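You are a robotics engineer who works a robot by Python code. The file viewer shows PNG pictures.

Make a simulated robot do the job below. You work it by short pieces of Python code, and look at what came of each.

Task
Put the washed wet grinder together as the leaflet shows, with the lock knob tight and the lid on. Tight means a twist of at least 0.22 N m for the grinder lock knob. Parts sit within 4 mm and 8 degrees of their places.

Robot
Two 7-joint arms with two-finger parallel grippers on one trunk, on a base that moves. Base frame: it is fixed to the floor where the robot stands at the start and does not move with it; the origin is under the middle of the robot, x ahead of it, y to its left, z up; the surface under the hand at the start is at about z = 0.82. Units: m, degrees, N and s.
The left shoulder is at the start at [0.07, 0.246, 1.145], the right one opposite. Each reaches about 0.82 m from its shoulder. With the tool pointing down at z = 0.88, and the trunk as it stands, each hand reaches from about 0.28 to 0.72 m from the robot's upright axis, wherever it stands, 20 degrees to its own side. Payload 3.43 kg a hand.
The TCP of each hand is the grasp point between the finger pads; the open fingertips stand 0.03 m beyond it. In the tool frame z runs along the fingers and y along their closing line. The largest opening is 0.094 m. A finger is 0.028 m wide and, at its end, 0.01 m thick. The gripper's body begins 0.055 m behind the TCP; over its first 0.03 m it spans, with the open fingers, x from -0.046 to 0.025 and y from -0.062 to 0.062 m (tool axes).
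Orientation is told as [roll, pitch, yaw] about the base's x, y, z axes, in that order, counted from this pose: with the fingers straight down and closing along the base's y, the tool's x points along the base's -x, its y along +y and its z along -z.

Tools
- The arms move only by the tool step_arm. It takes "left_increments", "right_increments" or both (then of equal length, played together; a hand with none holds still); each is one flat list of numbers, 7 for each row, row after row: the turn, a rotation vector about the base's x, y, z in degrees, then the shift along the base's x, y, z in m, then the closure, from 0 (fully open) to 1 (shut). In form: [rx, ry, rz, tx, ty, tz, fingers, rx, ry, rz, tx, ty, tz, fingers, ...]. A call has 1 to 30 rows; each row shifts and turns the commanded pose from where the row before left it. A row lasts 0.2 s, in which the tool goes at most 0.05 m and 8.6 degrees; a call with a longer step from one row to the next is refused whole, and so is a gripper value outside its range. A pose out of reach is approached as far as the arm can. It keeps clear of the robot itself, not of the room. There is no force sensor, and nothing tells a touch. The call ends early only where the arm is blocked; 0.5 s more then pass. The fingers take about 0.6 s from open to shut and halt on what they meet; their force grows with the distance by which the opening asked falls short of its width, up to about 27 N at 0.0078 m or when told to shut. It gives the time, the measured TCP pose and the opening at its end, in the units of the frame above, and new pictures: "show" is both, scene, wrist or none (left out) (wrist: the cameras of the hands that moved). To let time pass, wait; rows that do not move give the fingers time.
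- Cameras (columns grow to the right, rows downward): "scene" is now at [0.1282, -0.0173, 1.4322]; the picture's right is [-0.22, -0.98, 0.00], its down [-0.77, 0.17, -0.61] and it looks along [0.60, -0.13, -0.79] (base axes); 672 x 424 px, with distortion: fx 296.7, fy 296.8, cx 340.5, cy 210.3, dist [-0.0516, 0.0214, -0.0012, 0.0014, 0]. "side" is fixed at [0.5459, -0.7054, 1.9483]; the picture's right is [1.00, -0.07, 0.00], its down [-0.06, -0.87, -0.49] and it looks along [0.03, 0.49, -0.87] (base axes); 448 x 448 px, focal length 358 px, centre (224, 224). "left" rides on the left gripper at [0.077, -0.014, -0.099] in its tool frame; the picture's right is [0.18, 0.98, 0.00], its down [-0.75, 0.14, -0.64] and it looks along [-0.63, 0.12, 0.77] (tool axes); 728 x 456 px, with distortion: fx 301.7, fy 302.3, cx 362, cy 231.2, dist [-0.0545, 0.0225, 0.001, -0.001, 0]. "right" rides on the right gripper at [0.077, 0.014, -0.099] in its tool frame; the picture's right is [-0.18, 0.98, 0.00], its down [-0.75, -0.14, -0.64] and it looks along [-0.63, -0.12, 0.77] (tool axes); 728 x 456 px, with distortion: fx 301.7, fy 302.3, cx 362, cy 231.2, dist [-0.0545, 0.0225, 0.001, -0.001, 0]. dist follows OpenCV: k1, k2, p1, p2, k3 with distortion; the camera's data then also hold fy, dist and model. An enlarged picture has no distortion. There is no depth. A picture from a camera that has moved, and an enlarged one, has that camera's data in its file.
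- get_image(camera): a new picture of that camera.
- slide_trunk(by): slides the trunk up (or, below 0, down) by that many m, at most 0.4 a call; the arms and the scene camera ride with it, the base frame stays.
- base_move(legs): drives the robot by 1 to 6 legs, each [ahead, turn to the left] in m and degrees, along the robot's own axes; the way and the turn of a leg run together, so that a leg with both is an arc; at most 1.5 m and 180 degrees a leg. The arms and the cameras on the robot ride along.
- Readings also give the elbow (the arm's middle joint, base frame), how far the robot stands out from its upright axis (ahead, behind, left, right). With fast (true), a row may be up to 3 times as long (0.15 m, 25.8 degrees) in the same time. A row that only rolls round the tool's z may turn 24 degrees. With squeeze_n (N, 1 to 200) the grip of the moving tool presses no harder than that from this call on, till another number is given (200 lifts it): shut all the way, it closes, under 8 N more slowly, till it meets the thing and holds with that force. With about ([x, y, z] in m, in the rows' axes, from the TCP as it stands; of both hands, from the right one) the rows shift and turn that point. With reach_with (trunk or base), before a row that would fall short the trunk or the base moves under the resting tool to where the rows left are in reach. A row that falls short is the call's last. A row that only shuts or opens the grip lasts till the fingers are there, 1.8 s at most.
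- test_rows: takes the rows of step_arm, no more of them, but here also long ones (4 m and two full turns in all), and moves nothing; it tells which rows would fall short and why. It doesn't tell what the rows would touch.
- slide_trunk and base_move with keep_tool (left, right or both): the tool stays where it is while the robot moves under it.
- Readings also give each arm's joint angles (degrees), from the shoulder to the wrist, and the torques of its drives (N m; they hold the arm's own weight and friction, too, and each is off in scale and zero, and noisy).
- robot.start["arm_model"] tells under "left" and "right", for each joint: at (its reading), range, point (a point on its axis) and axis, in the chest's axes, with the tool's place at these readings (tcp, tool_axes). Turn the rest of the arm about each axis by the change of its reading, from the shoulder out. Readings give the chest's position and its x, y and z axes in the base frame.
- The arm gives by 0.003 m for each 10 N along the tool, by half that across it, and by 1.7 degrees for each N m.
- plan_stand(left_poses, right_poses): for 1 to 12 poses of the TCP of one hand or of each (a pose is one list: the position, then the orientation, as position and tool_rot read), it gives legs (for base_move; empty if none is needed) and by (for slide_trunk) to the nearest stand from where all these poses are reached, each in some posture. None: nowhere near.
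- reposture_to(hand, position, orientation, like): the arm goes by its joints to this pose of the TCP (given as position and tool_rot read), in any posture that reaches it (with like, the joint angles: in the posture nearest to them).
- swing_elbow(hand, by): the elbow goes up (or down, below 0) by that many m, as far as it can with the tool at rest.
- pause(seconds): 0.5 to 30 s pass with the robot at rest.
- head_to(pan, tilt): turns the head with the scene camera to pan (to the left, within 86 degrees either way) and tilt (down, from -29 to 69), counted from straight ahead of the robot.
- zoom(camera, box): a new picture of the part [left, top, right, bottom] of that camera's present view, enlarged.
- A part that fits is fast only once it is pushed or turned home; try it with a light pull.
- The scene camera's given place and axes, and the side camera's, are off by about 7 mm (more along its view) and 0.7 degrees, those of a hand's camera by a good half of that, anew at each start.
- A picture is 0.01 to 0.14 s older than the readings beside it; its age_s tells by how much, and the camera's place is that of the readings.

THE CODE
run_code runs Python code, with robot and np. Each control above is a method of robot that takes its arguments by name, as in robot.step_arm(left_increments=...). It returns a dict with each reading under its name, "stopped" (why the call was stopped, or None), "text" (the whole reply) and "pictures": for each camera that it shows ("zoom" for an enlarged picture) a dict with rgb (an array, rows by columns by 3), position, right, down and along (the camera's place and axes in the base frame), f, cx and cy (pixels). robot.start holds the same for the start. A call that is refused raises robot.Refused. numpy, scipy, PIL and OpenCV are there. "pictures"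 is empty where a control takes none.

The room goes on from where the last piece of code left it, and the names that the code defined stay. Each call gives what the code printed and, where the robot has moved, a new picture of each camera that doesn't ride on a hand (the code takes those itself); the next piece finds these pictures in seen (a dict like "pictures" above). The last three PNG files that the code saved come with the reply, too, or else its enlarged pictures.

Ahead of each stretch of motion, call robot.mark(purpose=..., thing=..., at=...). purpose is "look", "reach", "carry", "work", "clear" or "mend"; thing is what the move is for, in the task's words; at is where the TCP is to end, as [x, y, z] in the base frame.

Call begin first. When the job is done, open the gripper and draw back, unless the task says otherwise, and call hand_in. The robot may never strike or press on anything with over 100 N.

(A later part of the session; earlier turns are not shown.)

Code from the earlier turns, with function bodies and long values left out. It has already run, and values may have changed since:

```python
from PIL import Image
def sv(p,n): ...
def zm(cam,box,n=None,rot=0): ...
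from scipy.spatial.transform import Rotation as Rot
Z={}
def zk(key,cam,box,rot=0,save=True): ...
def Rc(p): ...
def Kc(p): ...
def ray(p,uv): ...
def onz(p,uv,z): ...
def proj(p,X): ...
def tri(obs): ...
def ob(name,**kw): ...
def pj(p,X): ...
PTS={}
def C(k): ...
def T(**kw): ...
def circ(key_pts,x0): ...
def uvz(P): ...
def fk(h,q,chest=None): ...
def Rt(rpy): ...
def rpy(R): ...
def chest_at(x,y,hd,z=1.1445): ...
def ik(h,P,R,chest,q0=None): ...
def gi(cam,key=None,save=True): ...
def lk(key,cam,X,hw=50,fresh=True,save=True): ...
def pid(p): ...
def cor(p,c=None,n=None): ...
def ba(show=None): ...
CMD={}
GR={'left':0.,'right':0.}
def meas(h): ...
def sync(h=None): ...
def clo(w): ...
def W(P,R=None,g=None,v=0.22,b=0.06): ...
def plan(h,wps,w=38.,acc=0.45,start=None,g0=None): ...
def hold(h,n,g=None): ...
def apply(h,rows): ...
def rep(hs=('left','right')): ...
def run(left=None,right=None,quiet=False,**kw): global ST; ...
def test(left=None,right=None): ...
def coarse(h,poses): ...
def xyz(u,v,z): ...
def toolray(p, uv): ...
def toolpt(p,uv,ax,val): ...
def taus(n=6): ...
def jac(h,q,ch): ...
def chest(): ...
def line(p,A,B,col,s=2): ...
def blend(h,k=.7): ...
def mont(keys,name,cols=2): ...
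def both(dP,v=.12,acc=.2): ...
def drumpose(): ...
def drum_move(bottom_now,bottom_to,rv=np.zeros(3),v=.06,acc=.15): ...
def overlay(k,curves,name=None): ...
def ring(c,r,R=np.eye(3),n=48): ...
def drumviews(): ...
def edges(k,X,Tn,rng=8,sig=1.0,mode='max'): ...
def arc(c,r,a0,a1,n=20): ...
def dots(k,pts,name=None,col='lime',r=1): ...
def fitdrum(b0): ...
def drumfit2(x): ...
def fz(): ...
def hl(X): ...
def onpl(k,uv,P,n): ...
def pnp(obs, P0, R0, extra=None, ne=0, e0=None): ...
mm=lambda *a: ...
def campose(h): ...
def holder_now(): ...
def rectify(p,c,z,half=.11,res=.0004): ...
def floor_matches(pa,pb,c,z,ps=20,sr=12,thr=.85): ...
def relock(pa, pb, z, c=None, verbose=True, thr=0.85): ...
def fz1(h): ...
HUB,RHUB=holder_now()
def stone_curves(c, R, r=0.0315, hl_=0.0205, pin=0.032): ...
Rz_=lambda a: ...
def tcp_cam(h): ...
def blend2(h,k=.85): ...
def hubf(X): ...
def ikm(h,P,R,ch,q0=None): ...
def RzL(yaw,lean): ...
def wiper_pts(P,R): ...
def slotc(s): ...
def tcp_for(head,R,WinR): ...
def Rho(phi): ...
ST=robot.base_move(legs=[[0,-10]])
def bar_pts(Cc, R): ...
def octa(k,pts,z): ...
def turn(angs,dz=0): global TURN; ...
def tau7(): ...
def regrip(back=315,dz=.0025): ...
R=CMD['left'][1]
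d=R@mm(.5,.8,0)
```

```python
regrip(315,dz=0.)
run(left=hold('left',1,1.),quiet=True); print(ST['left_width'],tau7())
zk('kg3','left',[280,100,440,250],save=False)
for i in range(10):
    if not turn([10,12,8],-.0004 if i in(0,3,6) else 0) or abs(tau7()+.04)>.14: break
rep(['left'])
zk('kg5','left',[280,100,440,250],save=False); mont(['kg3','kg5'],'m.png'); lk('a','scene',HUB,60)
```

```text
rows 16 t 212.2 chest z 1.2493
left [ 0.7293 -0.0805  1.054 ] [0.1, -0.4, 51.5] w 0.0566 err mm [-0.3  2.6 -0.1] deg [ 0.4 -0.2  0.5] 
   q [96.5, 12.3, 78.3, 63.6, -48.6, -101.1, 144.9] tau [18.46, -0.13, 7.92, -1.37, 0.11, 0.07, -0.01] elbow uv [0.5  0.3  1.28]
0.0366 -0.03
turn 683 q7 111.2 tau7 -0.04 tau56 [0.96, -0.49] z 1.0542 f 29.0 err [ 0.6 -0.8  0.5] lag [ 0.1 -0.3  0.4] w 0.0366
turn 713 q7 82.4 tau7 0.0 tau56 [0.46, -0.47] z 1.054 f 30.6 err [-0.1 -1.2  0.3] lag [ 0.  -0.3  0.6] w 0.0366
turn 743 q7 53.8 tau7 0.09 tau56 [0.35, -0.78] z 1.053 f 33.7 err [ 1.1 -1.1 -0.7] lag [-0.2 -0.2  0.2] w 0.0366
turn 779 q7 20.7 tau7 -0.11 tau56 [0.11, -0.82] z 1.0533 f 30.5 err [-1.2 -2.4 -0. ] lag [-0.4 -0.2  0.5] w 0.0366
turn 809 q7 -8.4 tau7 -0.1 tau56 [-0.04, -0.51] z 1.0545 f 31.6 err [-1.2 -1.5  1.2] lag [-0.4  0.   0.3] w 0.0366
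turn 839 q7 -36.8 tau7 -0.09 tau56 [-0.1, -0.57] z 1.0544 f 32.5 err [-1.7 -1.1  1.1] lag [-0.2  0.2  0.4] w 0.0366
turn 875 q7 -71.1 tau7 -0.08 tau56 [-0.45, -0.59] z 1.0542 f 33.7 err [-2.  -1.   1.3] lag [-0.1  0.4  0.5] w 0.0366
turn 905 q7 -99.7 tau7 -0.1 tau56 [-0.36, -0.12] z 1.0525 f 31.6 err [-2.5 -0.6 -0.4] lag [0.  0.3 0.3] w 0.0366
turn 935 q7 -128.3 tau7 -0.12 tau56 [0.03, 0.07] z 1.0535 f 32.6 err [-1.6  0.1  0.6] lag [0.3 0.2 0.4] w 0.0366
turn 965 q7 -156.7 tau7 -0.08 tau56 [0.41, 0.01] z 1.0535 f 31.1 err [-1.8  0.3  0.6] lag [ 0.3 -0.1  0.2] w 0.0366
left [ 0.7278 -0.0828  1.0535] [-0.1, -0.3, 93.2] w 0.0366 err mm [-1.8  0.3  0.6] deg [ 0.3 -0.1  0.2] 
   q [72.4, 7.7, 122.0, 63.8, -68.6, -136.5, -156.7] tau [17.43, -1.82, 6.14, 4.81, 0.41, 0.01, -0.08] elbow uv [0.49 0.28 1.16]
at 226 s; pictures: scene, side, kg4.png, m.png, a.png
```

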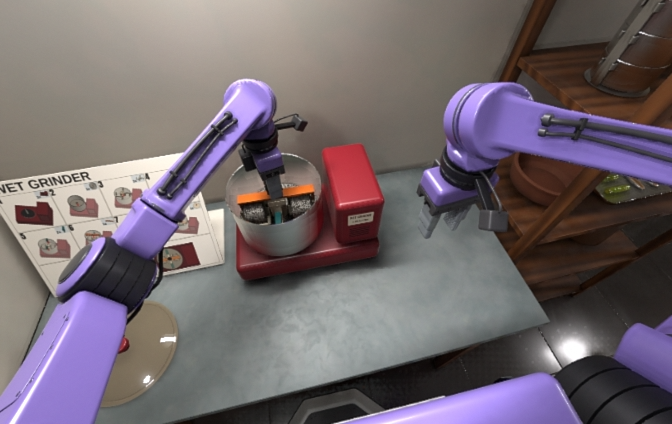

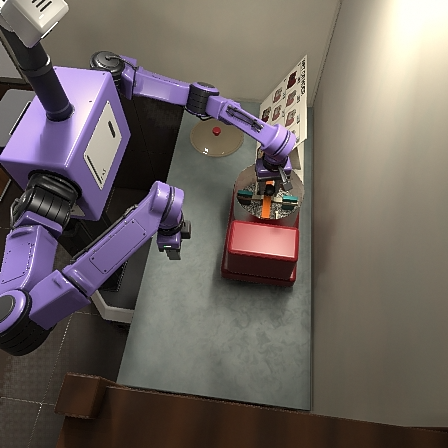

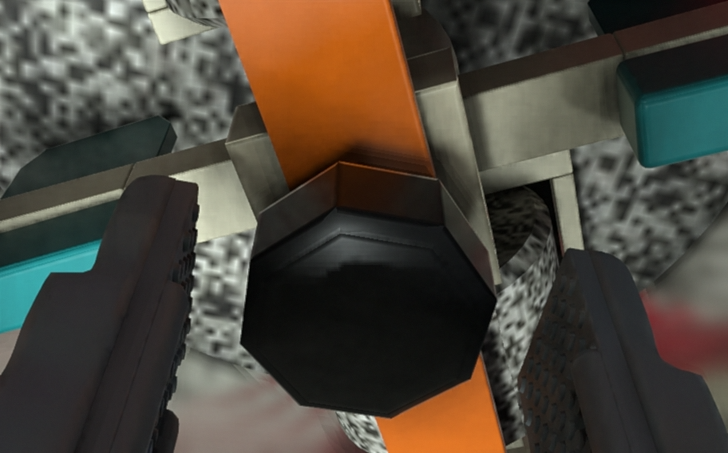

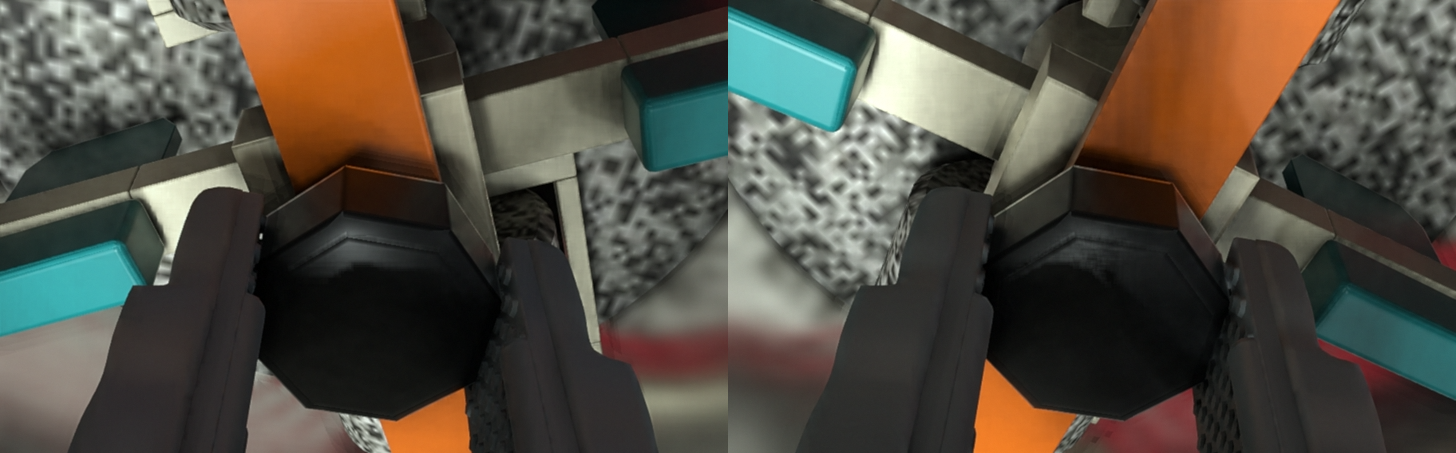

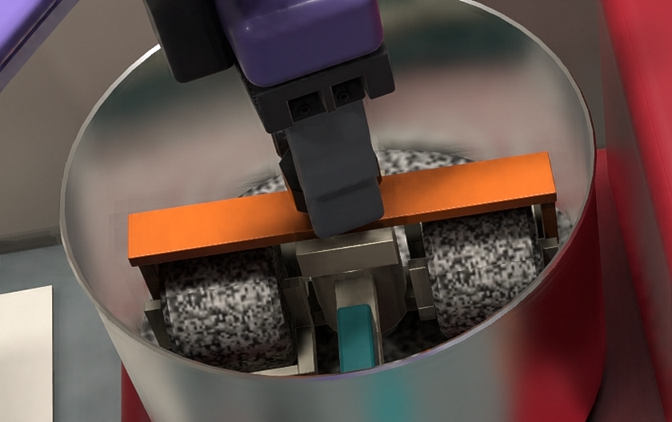

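```python
import inspect
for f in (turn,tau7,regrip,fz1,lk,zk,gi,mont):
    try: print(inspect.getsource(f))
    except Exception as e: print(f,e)
print(meas('left'), CMD['left'][0], GR)
lk('a1','scene',np.array([0.729,-0.084,1.03]),0.07)
lk('a2','left',np.array([0.729,-0.084,1.02]),0.05)
mont(['a1','a2'],'m.png')
```

```text
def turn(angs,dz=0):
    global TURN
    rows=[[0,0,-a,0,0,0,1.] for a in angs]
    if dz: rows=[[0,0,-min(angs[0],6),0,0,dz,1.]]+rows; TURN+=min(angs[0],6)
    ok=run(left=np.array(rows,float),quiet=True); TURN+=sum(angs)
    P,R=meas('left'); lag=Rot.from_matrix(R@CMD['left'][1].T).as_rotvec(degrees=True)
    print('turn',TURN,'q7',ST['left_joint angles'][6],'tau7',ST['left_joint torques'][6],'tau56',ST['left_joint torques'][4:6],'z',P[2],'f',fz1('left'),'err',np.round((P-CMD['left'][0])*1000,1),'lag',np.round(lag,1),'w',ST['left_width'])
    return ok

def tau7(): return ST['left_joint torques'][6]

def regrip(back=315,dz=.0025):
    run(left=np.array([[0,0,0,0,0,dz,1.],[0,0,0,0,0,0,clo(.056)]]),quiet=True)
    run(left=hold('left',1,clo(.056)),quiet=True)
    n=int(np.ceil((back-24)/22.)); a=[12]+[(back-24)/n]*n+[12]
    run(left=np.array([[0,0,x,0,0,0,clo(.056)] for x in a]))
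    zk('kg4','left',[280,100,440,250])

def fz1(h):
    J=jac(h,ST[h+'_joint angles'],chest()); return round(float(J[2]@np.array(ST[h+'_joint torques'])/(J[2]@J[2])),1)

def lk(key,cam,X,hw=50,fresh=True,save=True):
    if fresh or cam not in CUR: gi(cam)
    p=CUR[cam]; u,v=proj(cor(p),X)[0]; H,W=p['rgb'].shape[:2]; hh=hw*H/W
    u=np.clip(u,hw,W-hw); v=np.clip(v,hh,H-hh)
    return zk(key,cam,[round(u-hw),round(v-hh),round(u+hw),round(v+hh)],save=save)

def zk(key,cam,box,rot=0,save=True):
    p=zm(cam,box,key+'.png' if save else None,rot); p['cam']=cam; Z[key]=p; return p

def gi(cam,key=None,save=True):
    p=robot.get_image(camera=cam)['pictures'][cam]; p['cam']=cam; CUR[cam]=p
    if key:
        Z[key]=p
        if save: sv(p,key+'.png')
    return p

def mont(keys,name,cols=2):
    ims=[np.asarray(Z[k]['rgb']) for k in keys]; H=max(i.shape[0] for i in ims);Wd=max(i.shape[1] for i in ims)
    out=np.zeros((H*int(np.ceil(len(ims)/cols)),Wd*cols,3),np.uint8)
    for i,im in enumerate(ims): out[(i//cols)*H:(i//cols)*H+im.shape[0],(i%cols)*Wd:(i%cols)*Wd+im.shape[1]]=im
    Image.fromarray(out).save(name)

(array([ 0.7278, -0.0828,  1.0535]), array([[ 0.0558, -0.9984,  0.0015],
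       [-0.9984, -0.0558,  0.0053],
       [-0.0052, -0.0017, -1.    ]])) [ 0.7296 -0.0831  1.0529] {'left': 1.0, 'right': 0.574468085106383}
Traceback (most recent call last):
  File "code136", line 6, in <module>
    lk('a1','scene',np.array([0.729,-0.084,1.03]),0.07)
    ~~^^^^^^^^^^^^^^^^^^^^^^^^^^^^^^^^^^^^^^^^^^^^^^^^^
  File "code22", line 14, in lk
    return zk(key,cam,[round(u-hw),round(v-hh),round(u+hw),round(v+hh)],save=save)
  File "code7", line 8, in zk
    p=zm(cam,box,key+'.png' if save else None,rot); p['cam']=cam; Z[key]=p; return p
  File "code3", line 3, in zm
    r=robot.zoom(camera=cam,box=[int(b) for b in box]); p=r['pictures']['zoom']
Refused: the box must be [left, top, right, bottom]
at 226 s; pictures: none, as the robot has not moved
```

```python
lk('a1','scene',np.array([0.729,-0.084,1.03]),56)
lk('a2','left',np.array([0.729,-0.084,1.02]),130)
lk('a3','side',np.array([0.729,-0.084,1.02]),40)
gi('right','a4')
mont(['a1','a2','a3','a4'],'m.png')
```

```text
at 226 s; pictures: a3.png, a4.png, m.png
```

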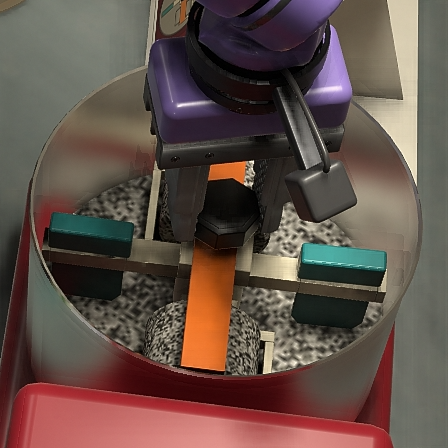

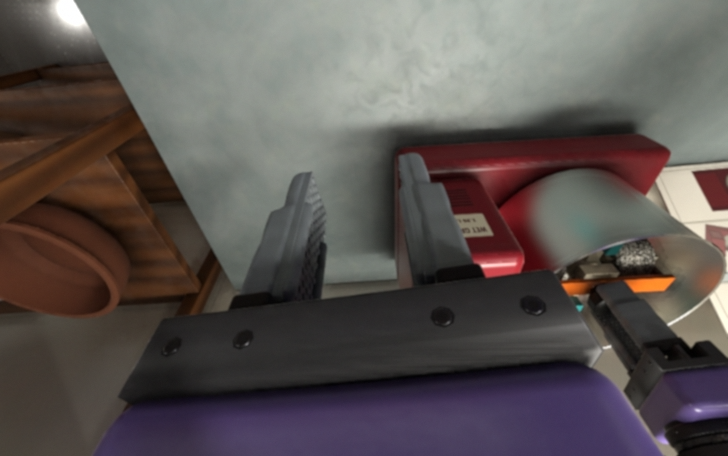

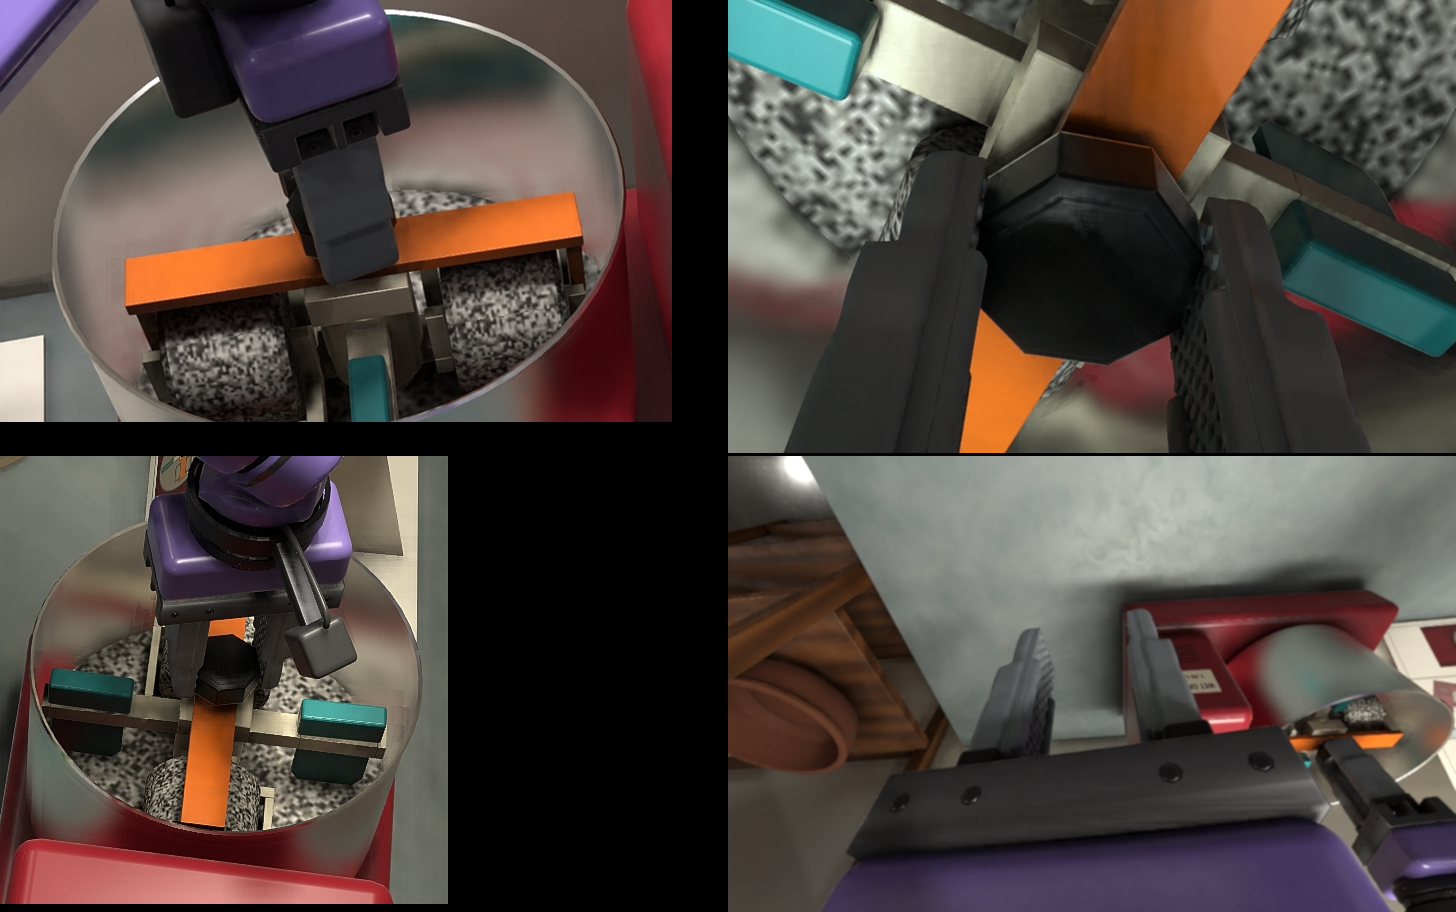

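```python
robot.mark(purpose='work',thing='grinder lock knob',at=[0.7296,-0.0831,1.053])
regrip(315,dz=0.)
print(meas('left'),ST['left_joint angles'],tau7(),fz1('left'))
lk('a1','scene',np.array([0.729,-0.084,1.02]),36)
lk('a2','left',np.array([0.729,-0.084,1.02]),100)
lk('a3','side',np.array([0.729,-0.084,1.02]),25)
lk('a4','right',np.array([0.729,-0.084,1.02]),50)
mont(['a1','a2','a3','a4'],'m.png')
```

```text
rows 16 t 230.3 chest z 1.2384
left [ 0.7288 -0.0828  1.0529] [0.3, -0.2, 48.5] w 0.0565 err mm [-0.8  0.3 -0. ] deg [0.3 0.1 0.5] 
   q [99.2, 11.6, 75.2, 63.3, -45.4, -100.0, 140.9] tau [19.44, 0.2, 7.45, -1.2, 0.11, 0.06, 0.0] elbow uv [0.5  0.29 1.28]
(array([ 0.7288, -0.0828,  1.0529]), array([[-0.6626, -0.749 , -0.0016],
       [-0.749 ,  0.6626,  0.0061],
       [-0.0035,  0.0052, -1.    ]])) [99.2, 11.6, 75.2, 63.3, -45.4, -100.0, 140.9] 0.0 33.6
at 230 s; pictures: scene, side, a3.png, a4.png, m.png
```

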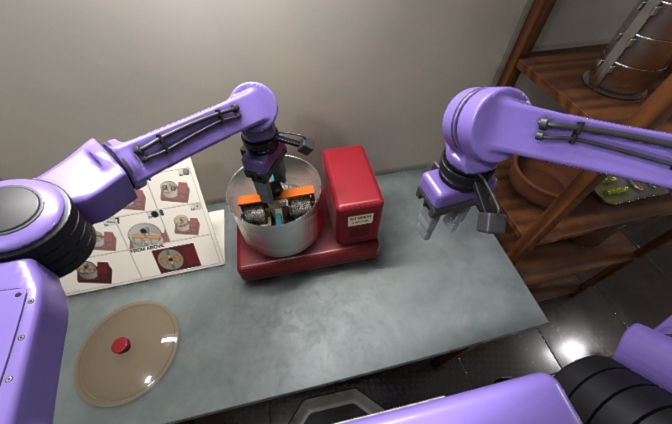

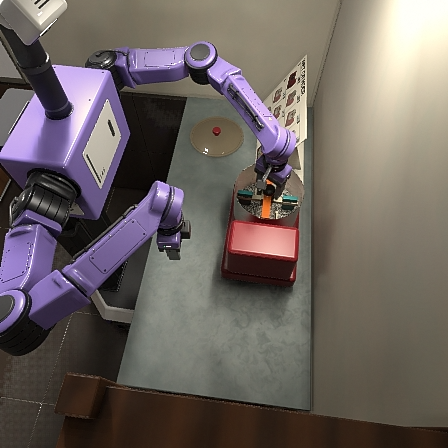

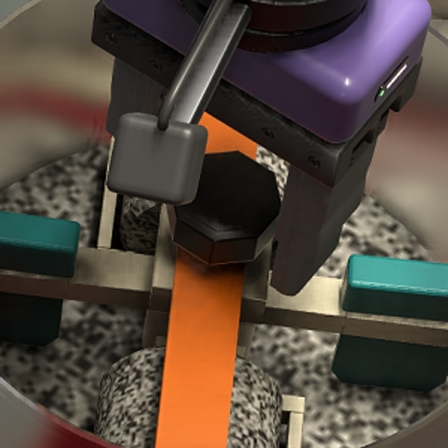

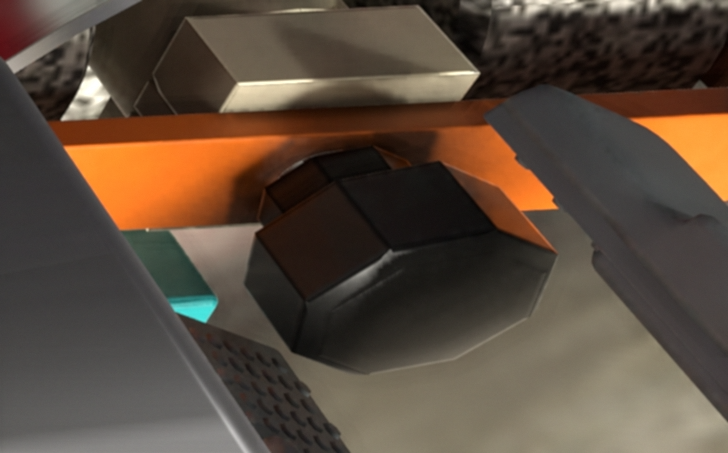

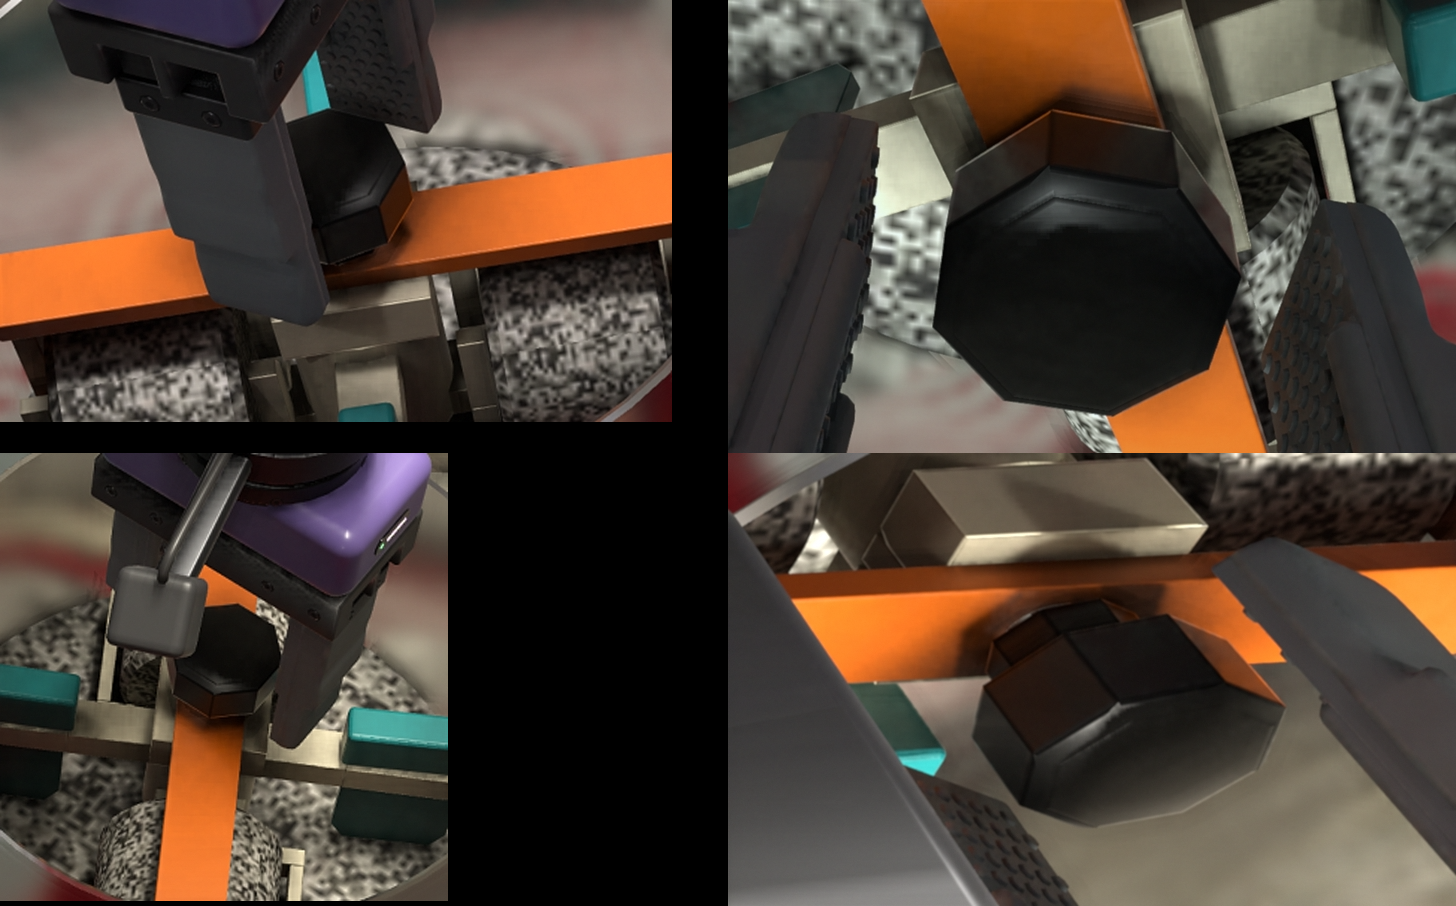

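```python
im=np.asarray(Z['a4']['rgb']).astype(float)
c=im[110:290,220:480]
c=(np.clip(c/255,0,1)**0.55*255).astype(np.uint8)
Image.fromarray(c).resize((1300,900),Image.BICUBIC).save('m.png')
print(Z['a4']['position'],Z['a4']['along'],Z['a4']['f'])
```

```text
[ 0.3756 -0.2871  1.2394] [ 0.6194 -0.1698 -0.7664] 2062.4
at 230 s; pictures: m.png
```

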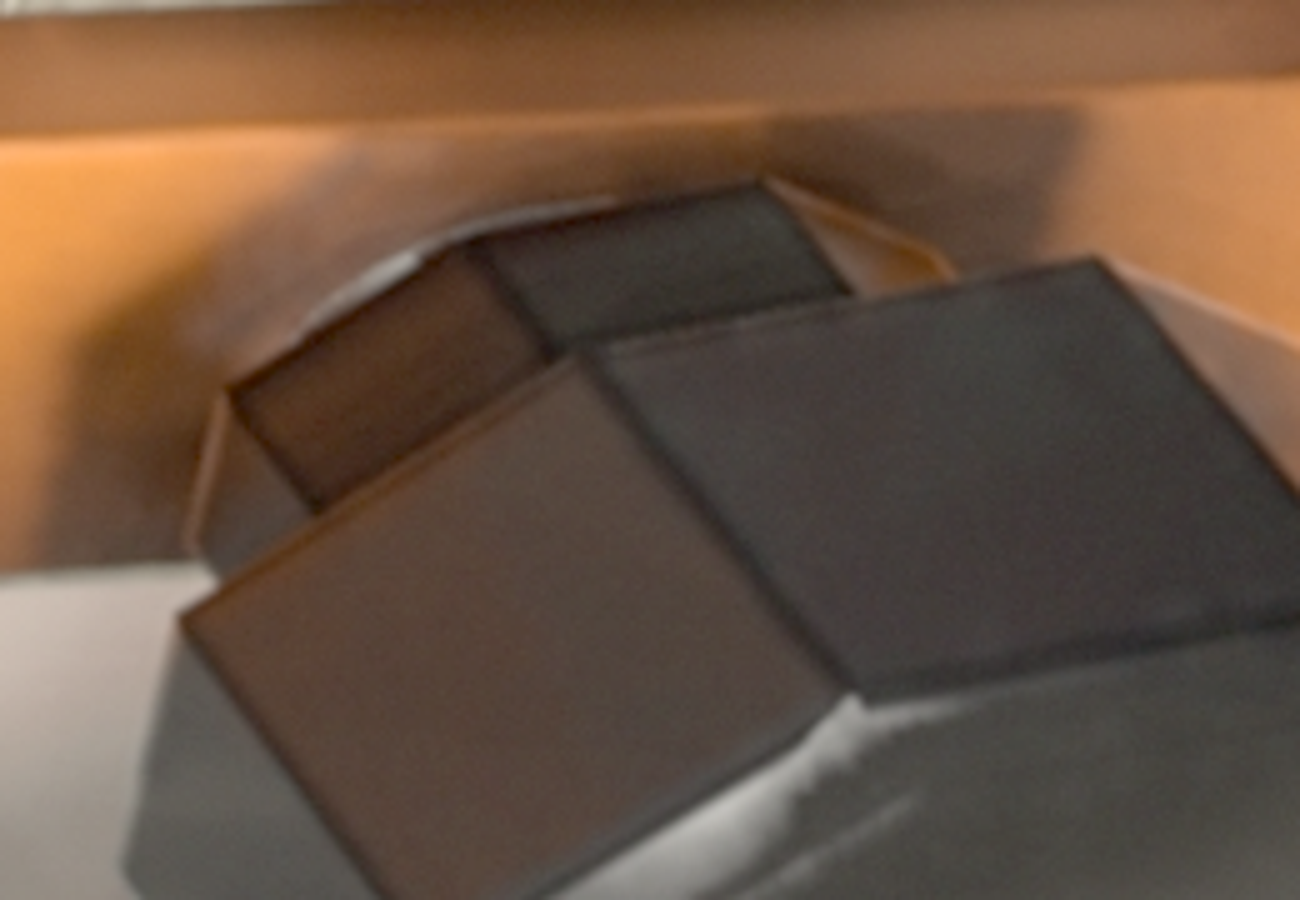

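```python
Z['kn0']=Z['a4']
robot.mark(purpose='work',thing='grinder lock knob',at=[0.7296,-0.0831,1.052])
run(left=hold('left',1,1.),quiet=True); print(ST['left_width'],tau7(),fz1('left'))
def tight(): 
    return abs(tau7()+0.03)>0.2
turn([12,22,22,22,12],dz=-0.0005)
if not tight(): turn([12,22,22,22,12])
if not tight(): turn([12,22,22,22,22,12],dz=-0.0005)
lk('a4','right',np.array([0.729,-0.084,1.02]),50)
```

```text
0.0365 -0.03 31.7
turn 1061 q7 51.2 tau7 -0.05 tau56 [0.26, -1.01] z 1.0529 f 29.1 err [-0.6 -1.1  0.5] lag [-0.2 -0.4  0.5] w 0.0365
turn 1151 q7 -34.4 tau7 -0.04 tau56 [-0.02, -0.78] z 1.0522 f 31.0 err [-2.3 -1.1 -0.2] lag [-0.3  0.1  0.5] w 0.0365
turn 1269 q7 -146.8 tau7 -0.09 tau56 [-0.44, -0.33] z 1.0529 f 35.8 err [-1.1 -0.2  1. ] lag [0.2 0.3 0.1] w 0.0365
at 236 s; pictures: scene, side, a4.png
```

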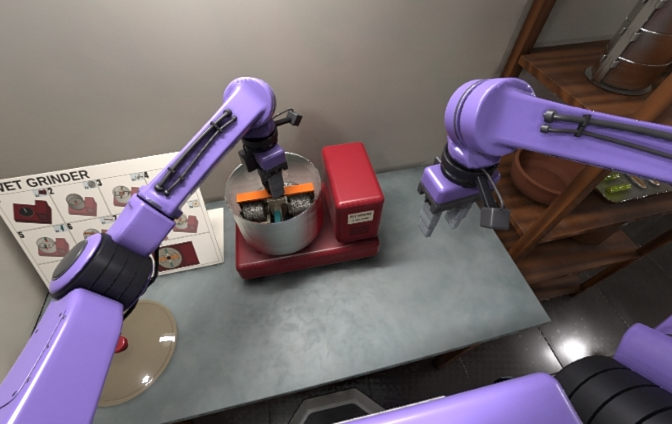

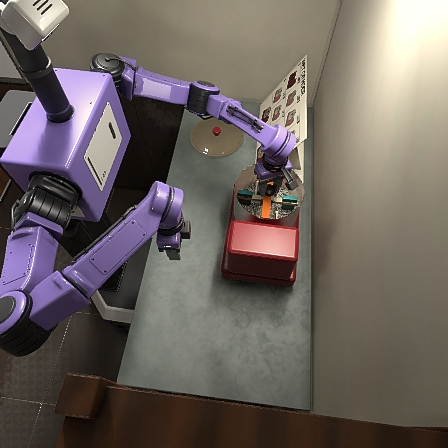

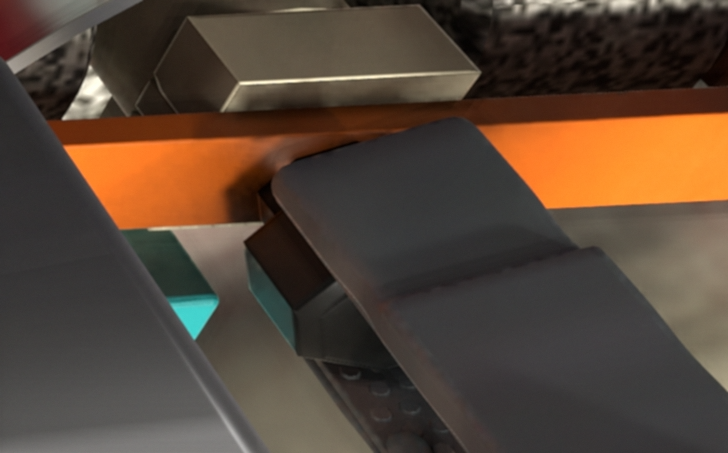

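```python
turn([11])
regrip(315,dz=0.)
lk('a4','right',np.array([0.729,-0.084,1.02]),50); Z['kn1']=Z['a4']
def crop(k):
    im=np.asarray(Z[k]['rgb']).astype(float)[70:400,200:600]
    return np.asarray(Image.fromarray((np.clip(im/255,0,1)**0.55*255).astype(np.uint8)).resize((800,660),Image.BICUBIC))
Image.fromarray(np.hstack([crop('kn0'),crop('kn1')])).save('m.png')
```

```text
turn 1280 q7 -156.8 tau7 -0.06 tau56 [-0.56, -0.62] z 1.0529 f 35.9 err [-1.  -0.2  1. ] lag [0.3 0.1 0.2] w 0.0365
rows 16 t 242.0 chest z 1.2318
left [ 0.7274 -0.0826  1.0521] [0.3, -0.2, 48.4] w 0.0564 err mm [-2.2  0.5  0.2] deg [0.3 0.1 0.4] 
   q [101.4, 11.4, 72.8, 63.6, -43.0, -98.9, 140.1] tau [18.85, 0.66, 7.28, -1.59, 0.21, 0.09, 0.08] elbow uv [0.5  0.29 1.28]
at 242 s; pictures: scene, side, kg4.png, a4.png, m.png
```

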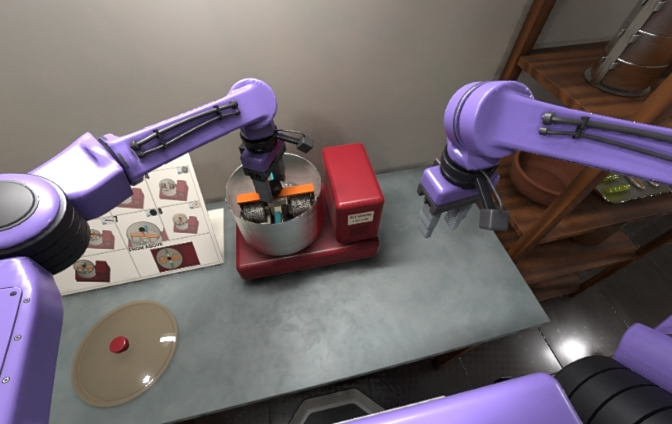

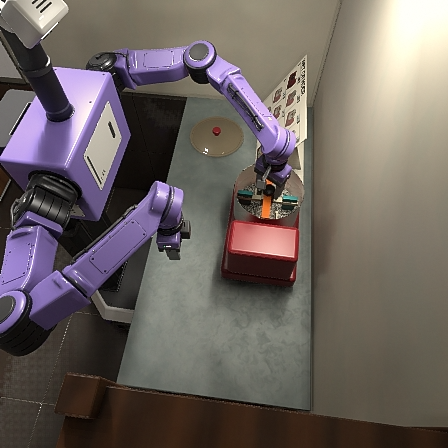

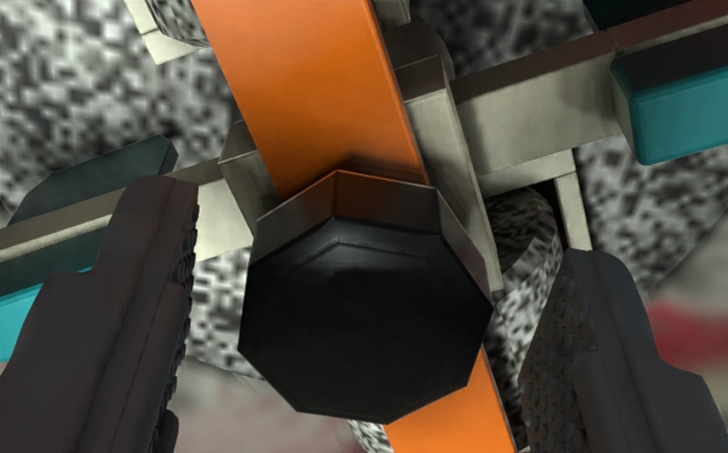

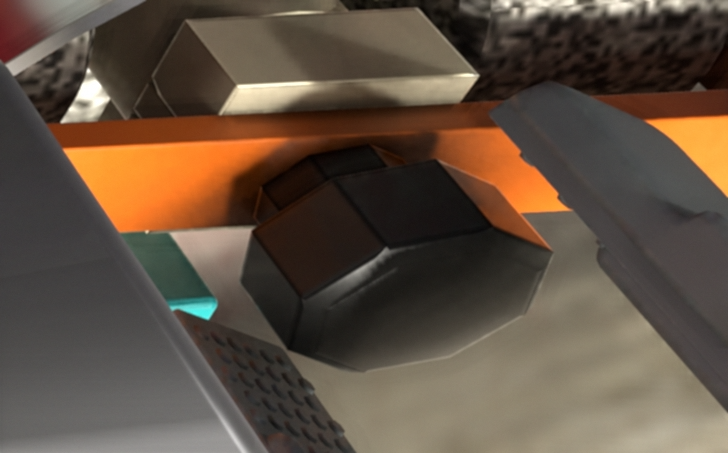

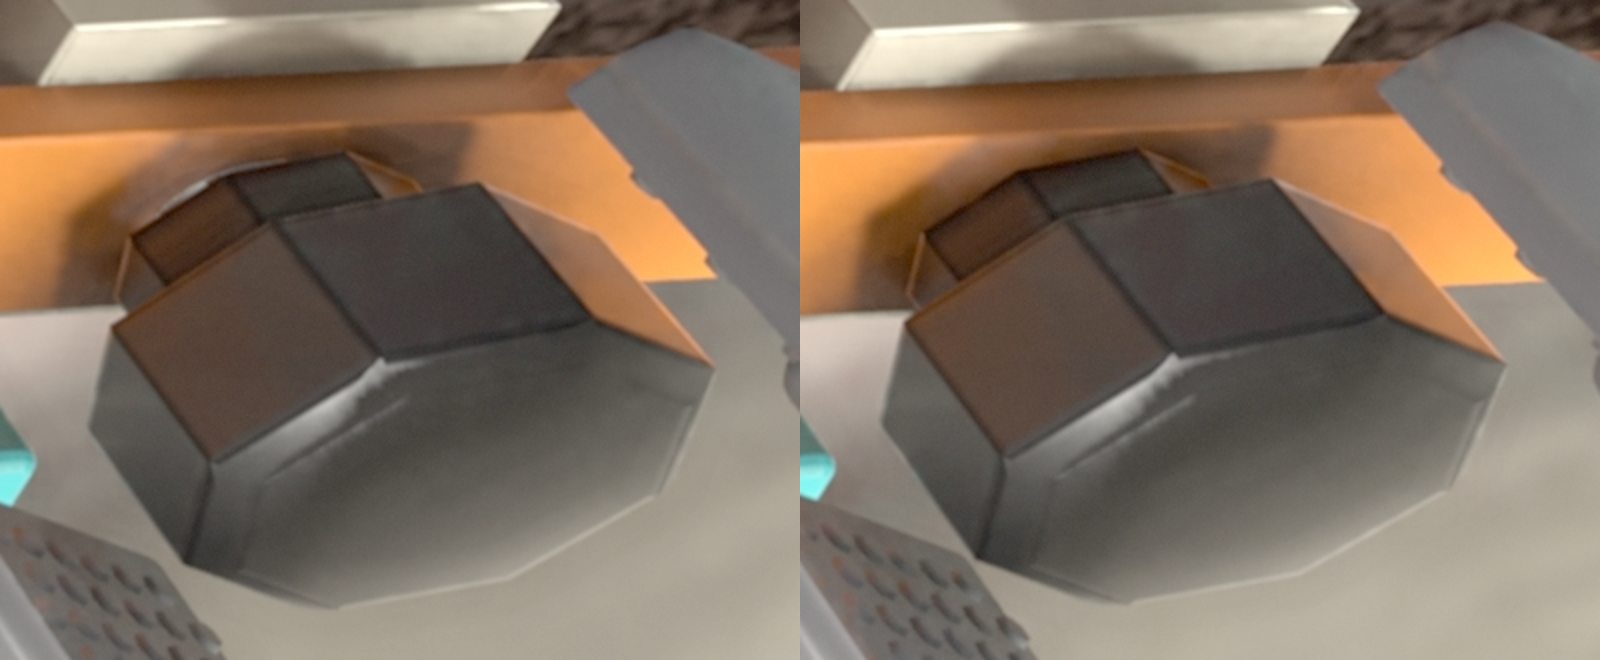

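```python
robot.mark(purpose='work',thing='grinder lock knob',at=[0.7296,-0.0831,1.051])
run(left=hold('left',1,1.),quiet=True); print(ST['left_width'],tau7(),fz1('left'))
turn([12,22,22,22,12],dz=-0.0005)
if not tight(): turn([12,22,22,22,12])
if not tight(): turn([12,22,22,22,22,17],dz=-0.0005)
lk('a4','right',np.array([0.729,-0.084,1.02]),50)
```

```text
0.0363 0.01 31.1
turn 1376 q7 51.4 tau7 -0.09 tau56 [0.67, -0.52] z 1.0525 f 28.0 err [ 0.3 -1.6  1.1] lag [-0.1 -0.3  0.7] w 0.0363
turn 1466 q7 -34.1 tau7 -0.17 tau56 [-0.25, -0.55] z 1.0514 f 30.3 err [-1.1 -1.1 -0. ] lag [-0.5  0.1  0.8] w 0.0363
turn 1589 q7 -150.9 tau7 -0.5 tau56 [0.31, -0.11] z 1.0519 f 30.1 err [-0.8 -0.3  1. ] lag [0.1 0.2 1.2] w 0.0363
at 248 s; pictures: scene, side, a4.png
```

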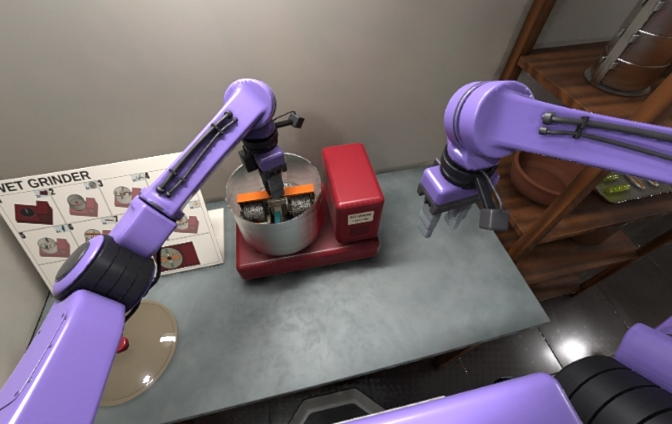

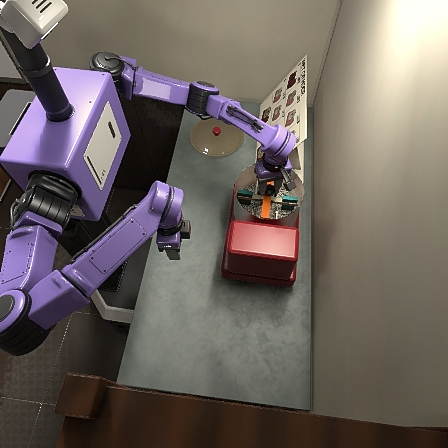

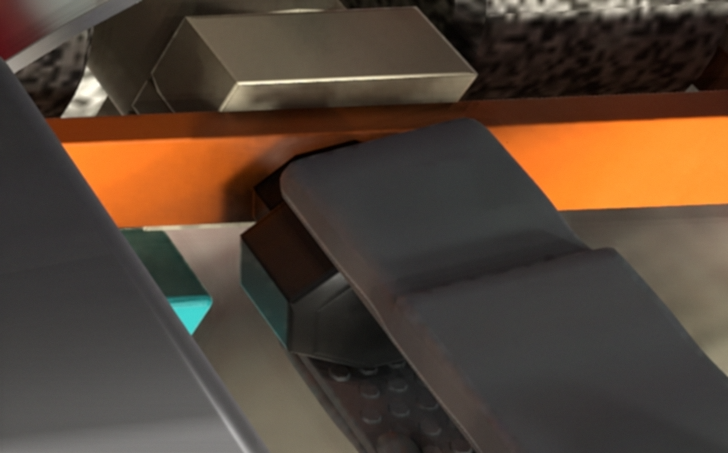

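```python
r=robot.pause(seconds=0.5); print(r['left_joint torques'],r['left_width'])
print(PTS['lid'] if 'lid' in PTS else PTS.keys())
lk('l1','side',np.array([0.586,0.338,0.84]),37)
lk('l2','scene',np.array([0.586,0.338,0.84]),90)
mont(['l1','l2'],'m.png')
```

```text
[16.97, -2.16, 6.08, 4.38, 0.19, -0.09, -0.3] 0.0363
[0.585  0.3363 0.8632]
at 248 s; pictures: scene, side, l1.png, l2.png, m.png
```

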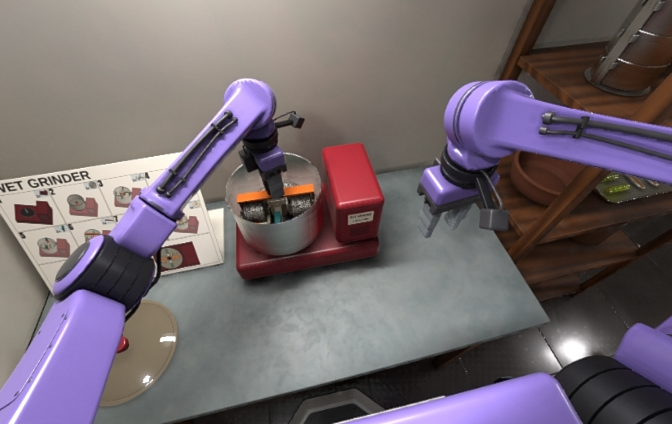

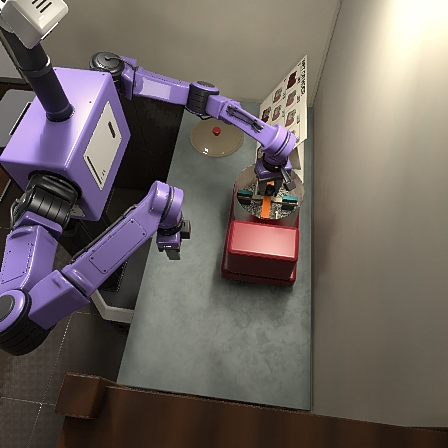

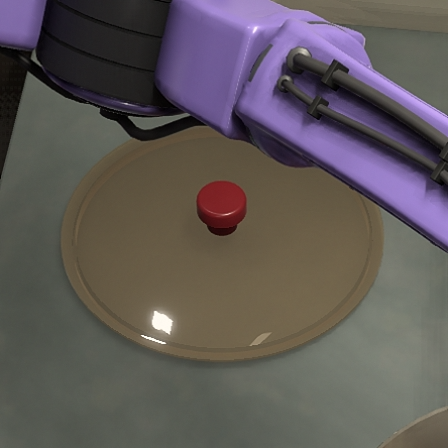

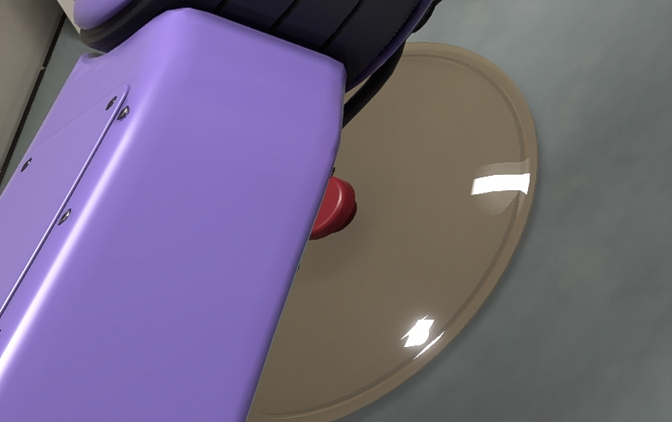

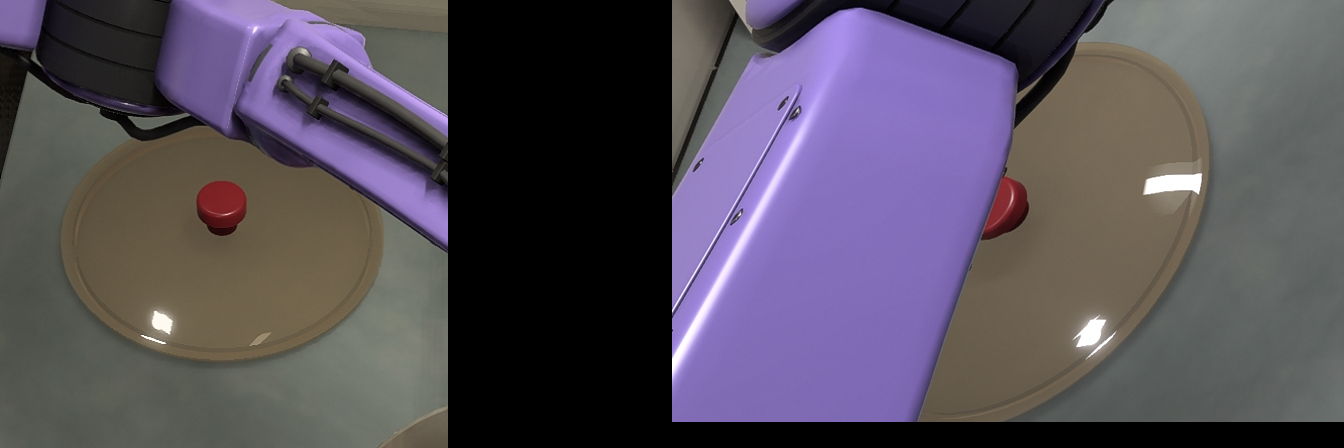

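```python
robot.mark(purpose='work',thing='grinder lock knob',at=[0.7296,-0.0831,1.051])
turn([4,4])
print(ST['left_joint torques'], robot.start['arm_model']['left'].keys() if hasattr(robot.start['arm_model']['left'],'keys') else '')
try: print(robot.start['arm_model']['left']['joints'][6])
except Exception as e: print(e)
lk('a2','left',np.array([0.729,-0.084,1.02]),110)
```

```text
turn 1597 q7 -157.9 tau7 -0.58 tau56 [0.13, -0.28] z 1.0519 f 30.6 err [-0.7 -0.3  1. ] lag [0.1 0.2 1.5] w 0.0363
[17.38, -2.47, 6.1, 3.69, 0.13, -0.28, -0.58] dict_keys(['at', 'range', 'point', 'axis', 'slides', 'tcp', 'tool_axes'])
'joints'
at 249 s; pictures: scene, side, a2.png
```

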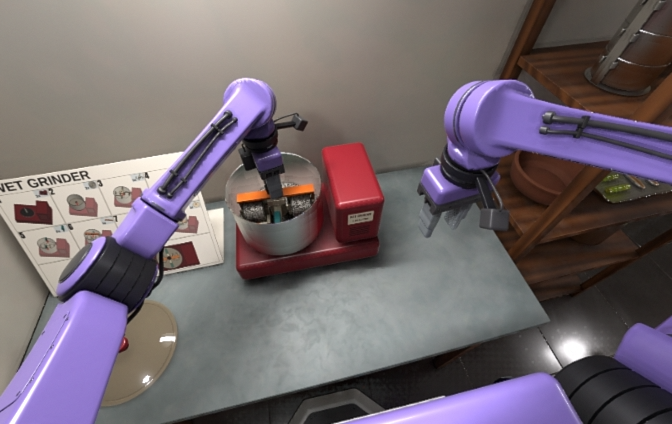

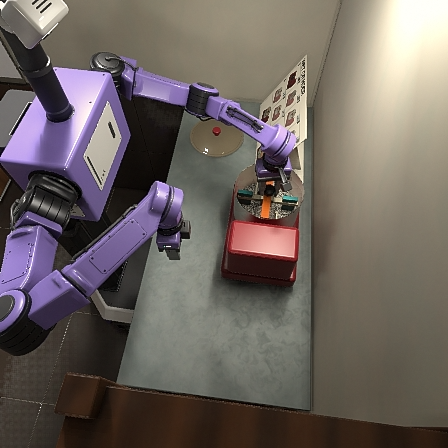

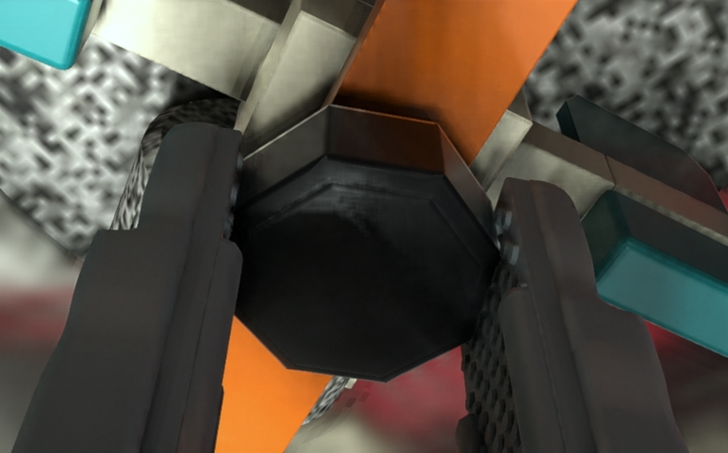

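```python
L=np.array([0.5855,0.337,0.863])
print(CMD['left'][0], Rot.from_matrix(CMD['left'][1]@Rt([0,0,0]).T).as_euler('xyz',degrees=True), uvz(CMD['left'][0]), uvz(L))
print(robot.start['arm_model']['left']['range'])
for yaw in (150,170,190,215,260):
    print(yaw, ikm('left',L+[0,0,.008],[0,0,yaw],chest()), '|', ikm('left',[0.729,-0.084,1.07],[0,0,yaw],chest()))
P0=CMD['left'][0]
u0,v0,_=uvz(P0); uL,vL,_=uvz(L)
wps=[W(P0+[0,0,.085],[0,0,100],clo(.06),b=.04),W(xyz(0.55,0.25,1.13),[0,0,160],b=.12),W(L+[0,0,.13],[0,0,180],b=.05),W(L+[0,0,.065],[0,0,180],v=.15)]
rows=plan('left',wps,g0=clo(.056)); test(left=rows)
print(onz(C('l1'),(221.5,197),0.863))
```

```text
[ 0.7296 -0.0831  1.0509] [ 0.  0. 91.] [0.7324 0.0538 1.0509] [0.5128 0.4398 0.863 ]
[[-66.0, 170.0], [-23.0, 147.0], [-147.0, 147.0], [2.0, 144.0], [-164.0, 164.0], [-164.0, 164.0], [-172.0, 172.0]]
150 [51, 91, 99, 115, -83, -74, -149] e=0.0 elbow [0.24 0.56 1.22] wrist [0.51 0.44 1.06] | [79, 10, 113, 63, -62, -131, -102] e=0.0 elbow [0.5  0.29 1.19] wrist [0.73 0.05 1.26]
170 [51, 91, 99, 115, -83, -74, -129] e=0.0 elbow [0.24 0.56 1.22] wrist [0.51 0.44 1.06] | [81, 11, 110, 63, -61, -128, -83] e=0.0 elbow [0.5  0.29 1.2 ] wrist [0.73 0.05 1.26]
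190 [51, 91, 99, 115, -83, -74, -109] e=0.0 elbow [0.24 0.56 1.22] wrist [0.51 0.44 1.06] | [83, 11, 107, 63, -59, -125, -64] e=0.0 elbow [0.5  0.29 1.21] wrist [0.73 0.05 1.26]
215 [51, 91, 99, 115, -83, -74, -84] e=0.0 elbow [0.24 0.56 1.22] wrist [0.51 0.44 1.06] | [85, 12, 103, 63, -57, -122, -41] e=0.0 elbow [0.5  0.29 1.22] wrist [0.73 0.05 1.26]
260 [51, 91, 99, 115, -83, -74, -39] e=0.0 elbow [0.24 0.56 1.22] wrist [0.51 0.44 1.06] | [90, 13, 94, 63, -53, -116, 1] e=0.0 elbow [0.5  0.3  1.24] wrist [0.73 0.05 1.26]
20 rows: every row is in reach
[0.5859 0.3386 0.863 ]
at 249 s; pictures: scene, side
```

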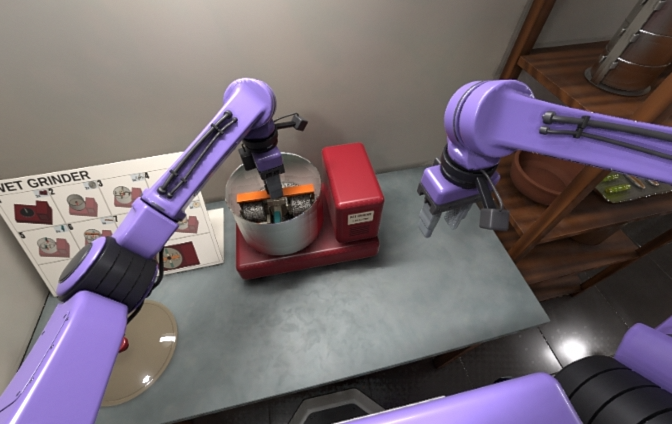

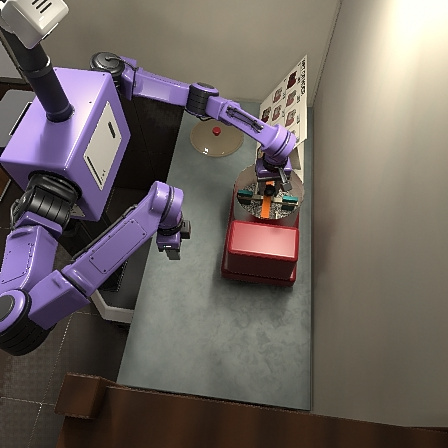

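```python
robot.mark(purpose='clear',thing='grinder lock knob',at=[0.7296,-0.0831,1.13])
run(left=hold('left',1,clo(.056)),quiet=True)
robot.mark(purpose='reach',thing='lid',at=[0.5855,0.338,0.871])
L=np.array([0.5857,0.338,0.863])
wps=[W(P0+[0,0,.085],[0,0,100],clo(.06),b=.04),W(xyz(0.55,0.25,1.13),[0,0,160],b=.12),W(L+[0,0,.13],[0,0,180],b=.05),W(L+[0,0,.06],[0,0,180],v=.15)]
run(left=plan('left',wps))
gi('left','h0')
lk('h1','left',L,110)
lk('h2','scene',L,70)
lk('h3','side',L,37)
lk('h4','scene',np.array([0.729,-0.084,1.0]),70)
mont(['h0','h1','h2','h3'],'m.png')
```

```text
rows 20 t 254.3 chest z 1.2392
left [0.5839 0.3395 0.9246] [0.1, -0.3, -179.8] w 0.0607 err mm [-1.8  1.5  1.6] deg [-0.1  0.3  0.2] 
   q [71.6, 95.3, 85.8, 119.5, -76.0, -82.7, -118.1] tau [6.44, 3.56, 7.96, 1.55, 0.05, 0.03, -0.04] elbow uv [0.22 0.56 1.24]
at 254 s; pictures: scene, side, h3.png, h4.png, m.png
```

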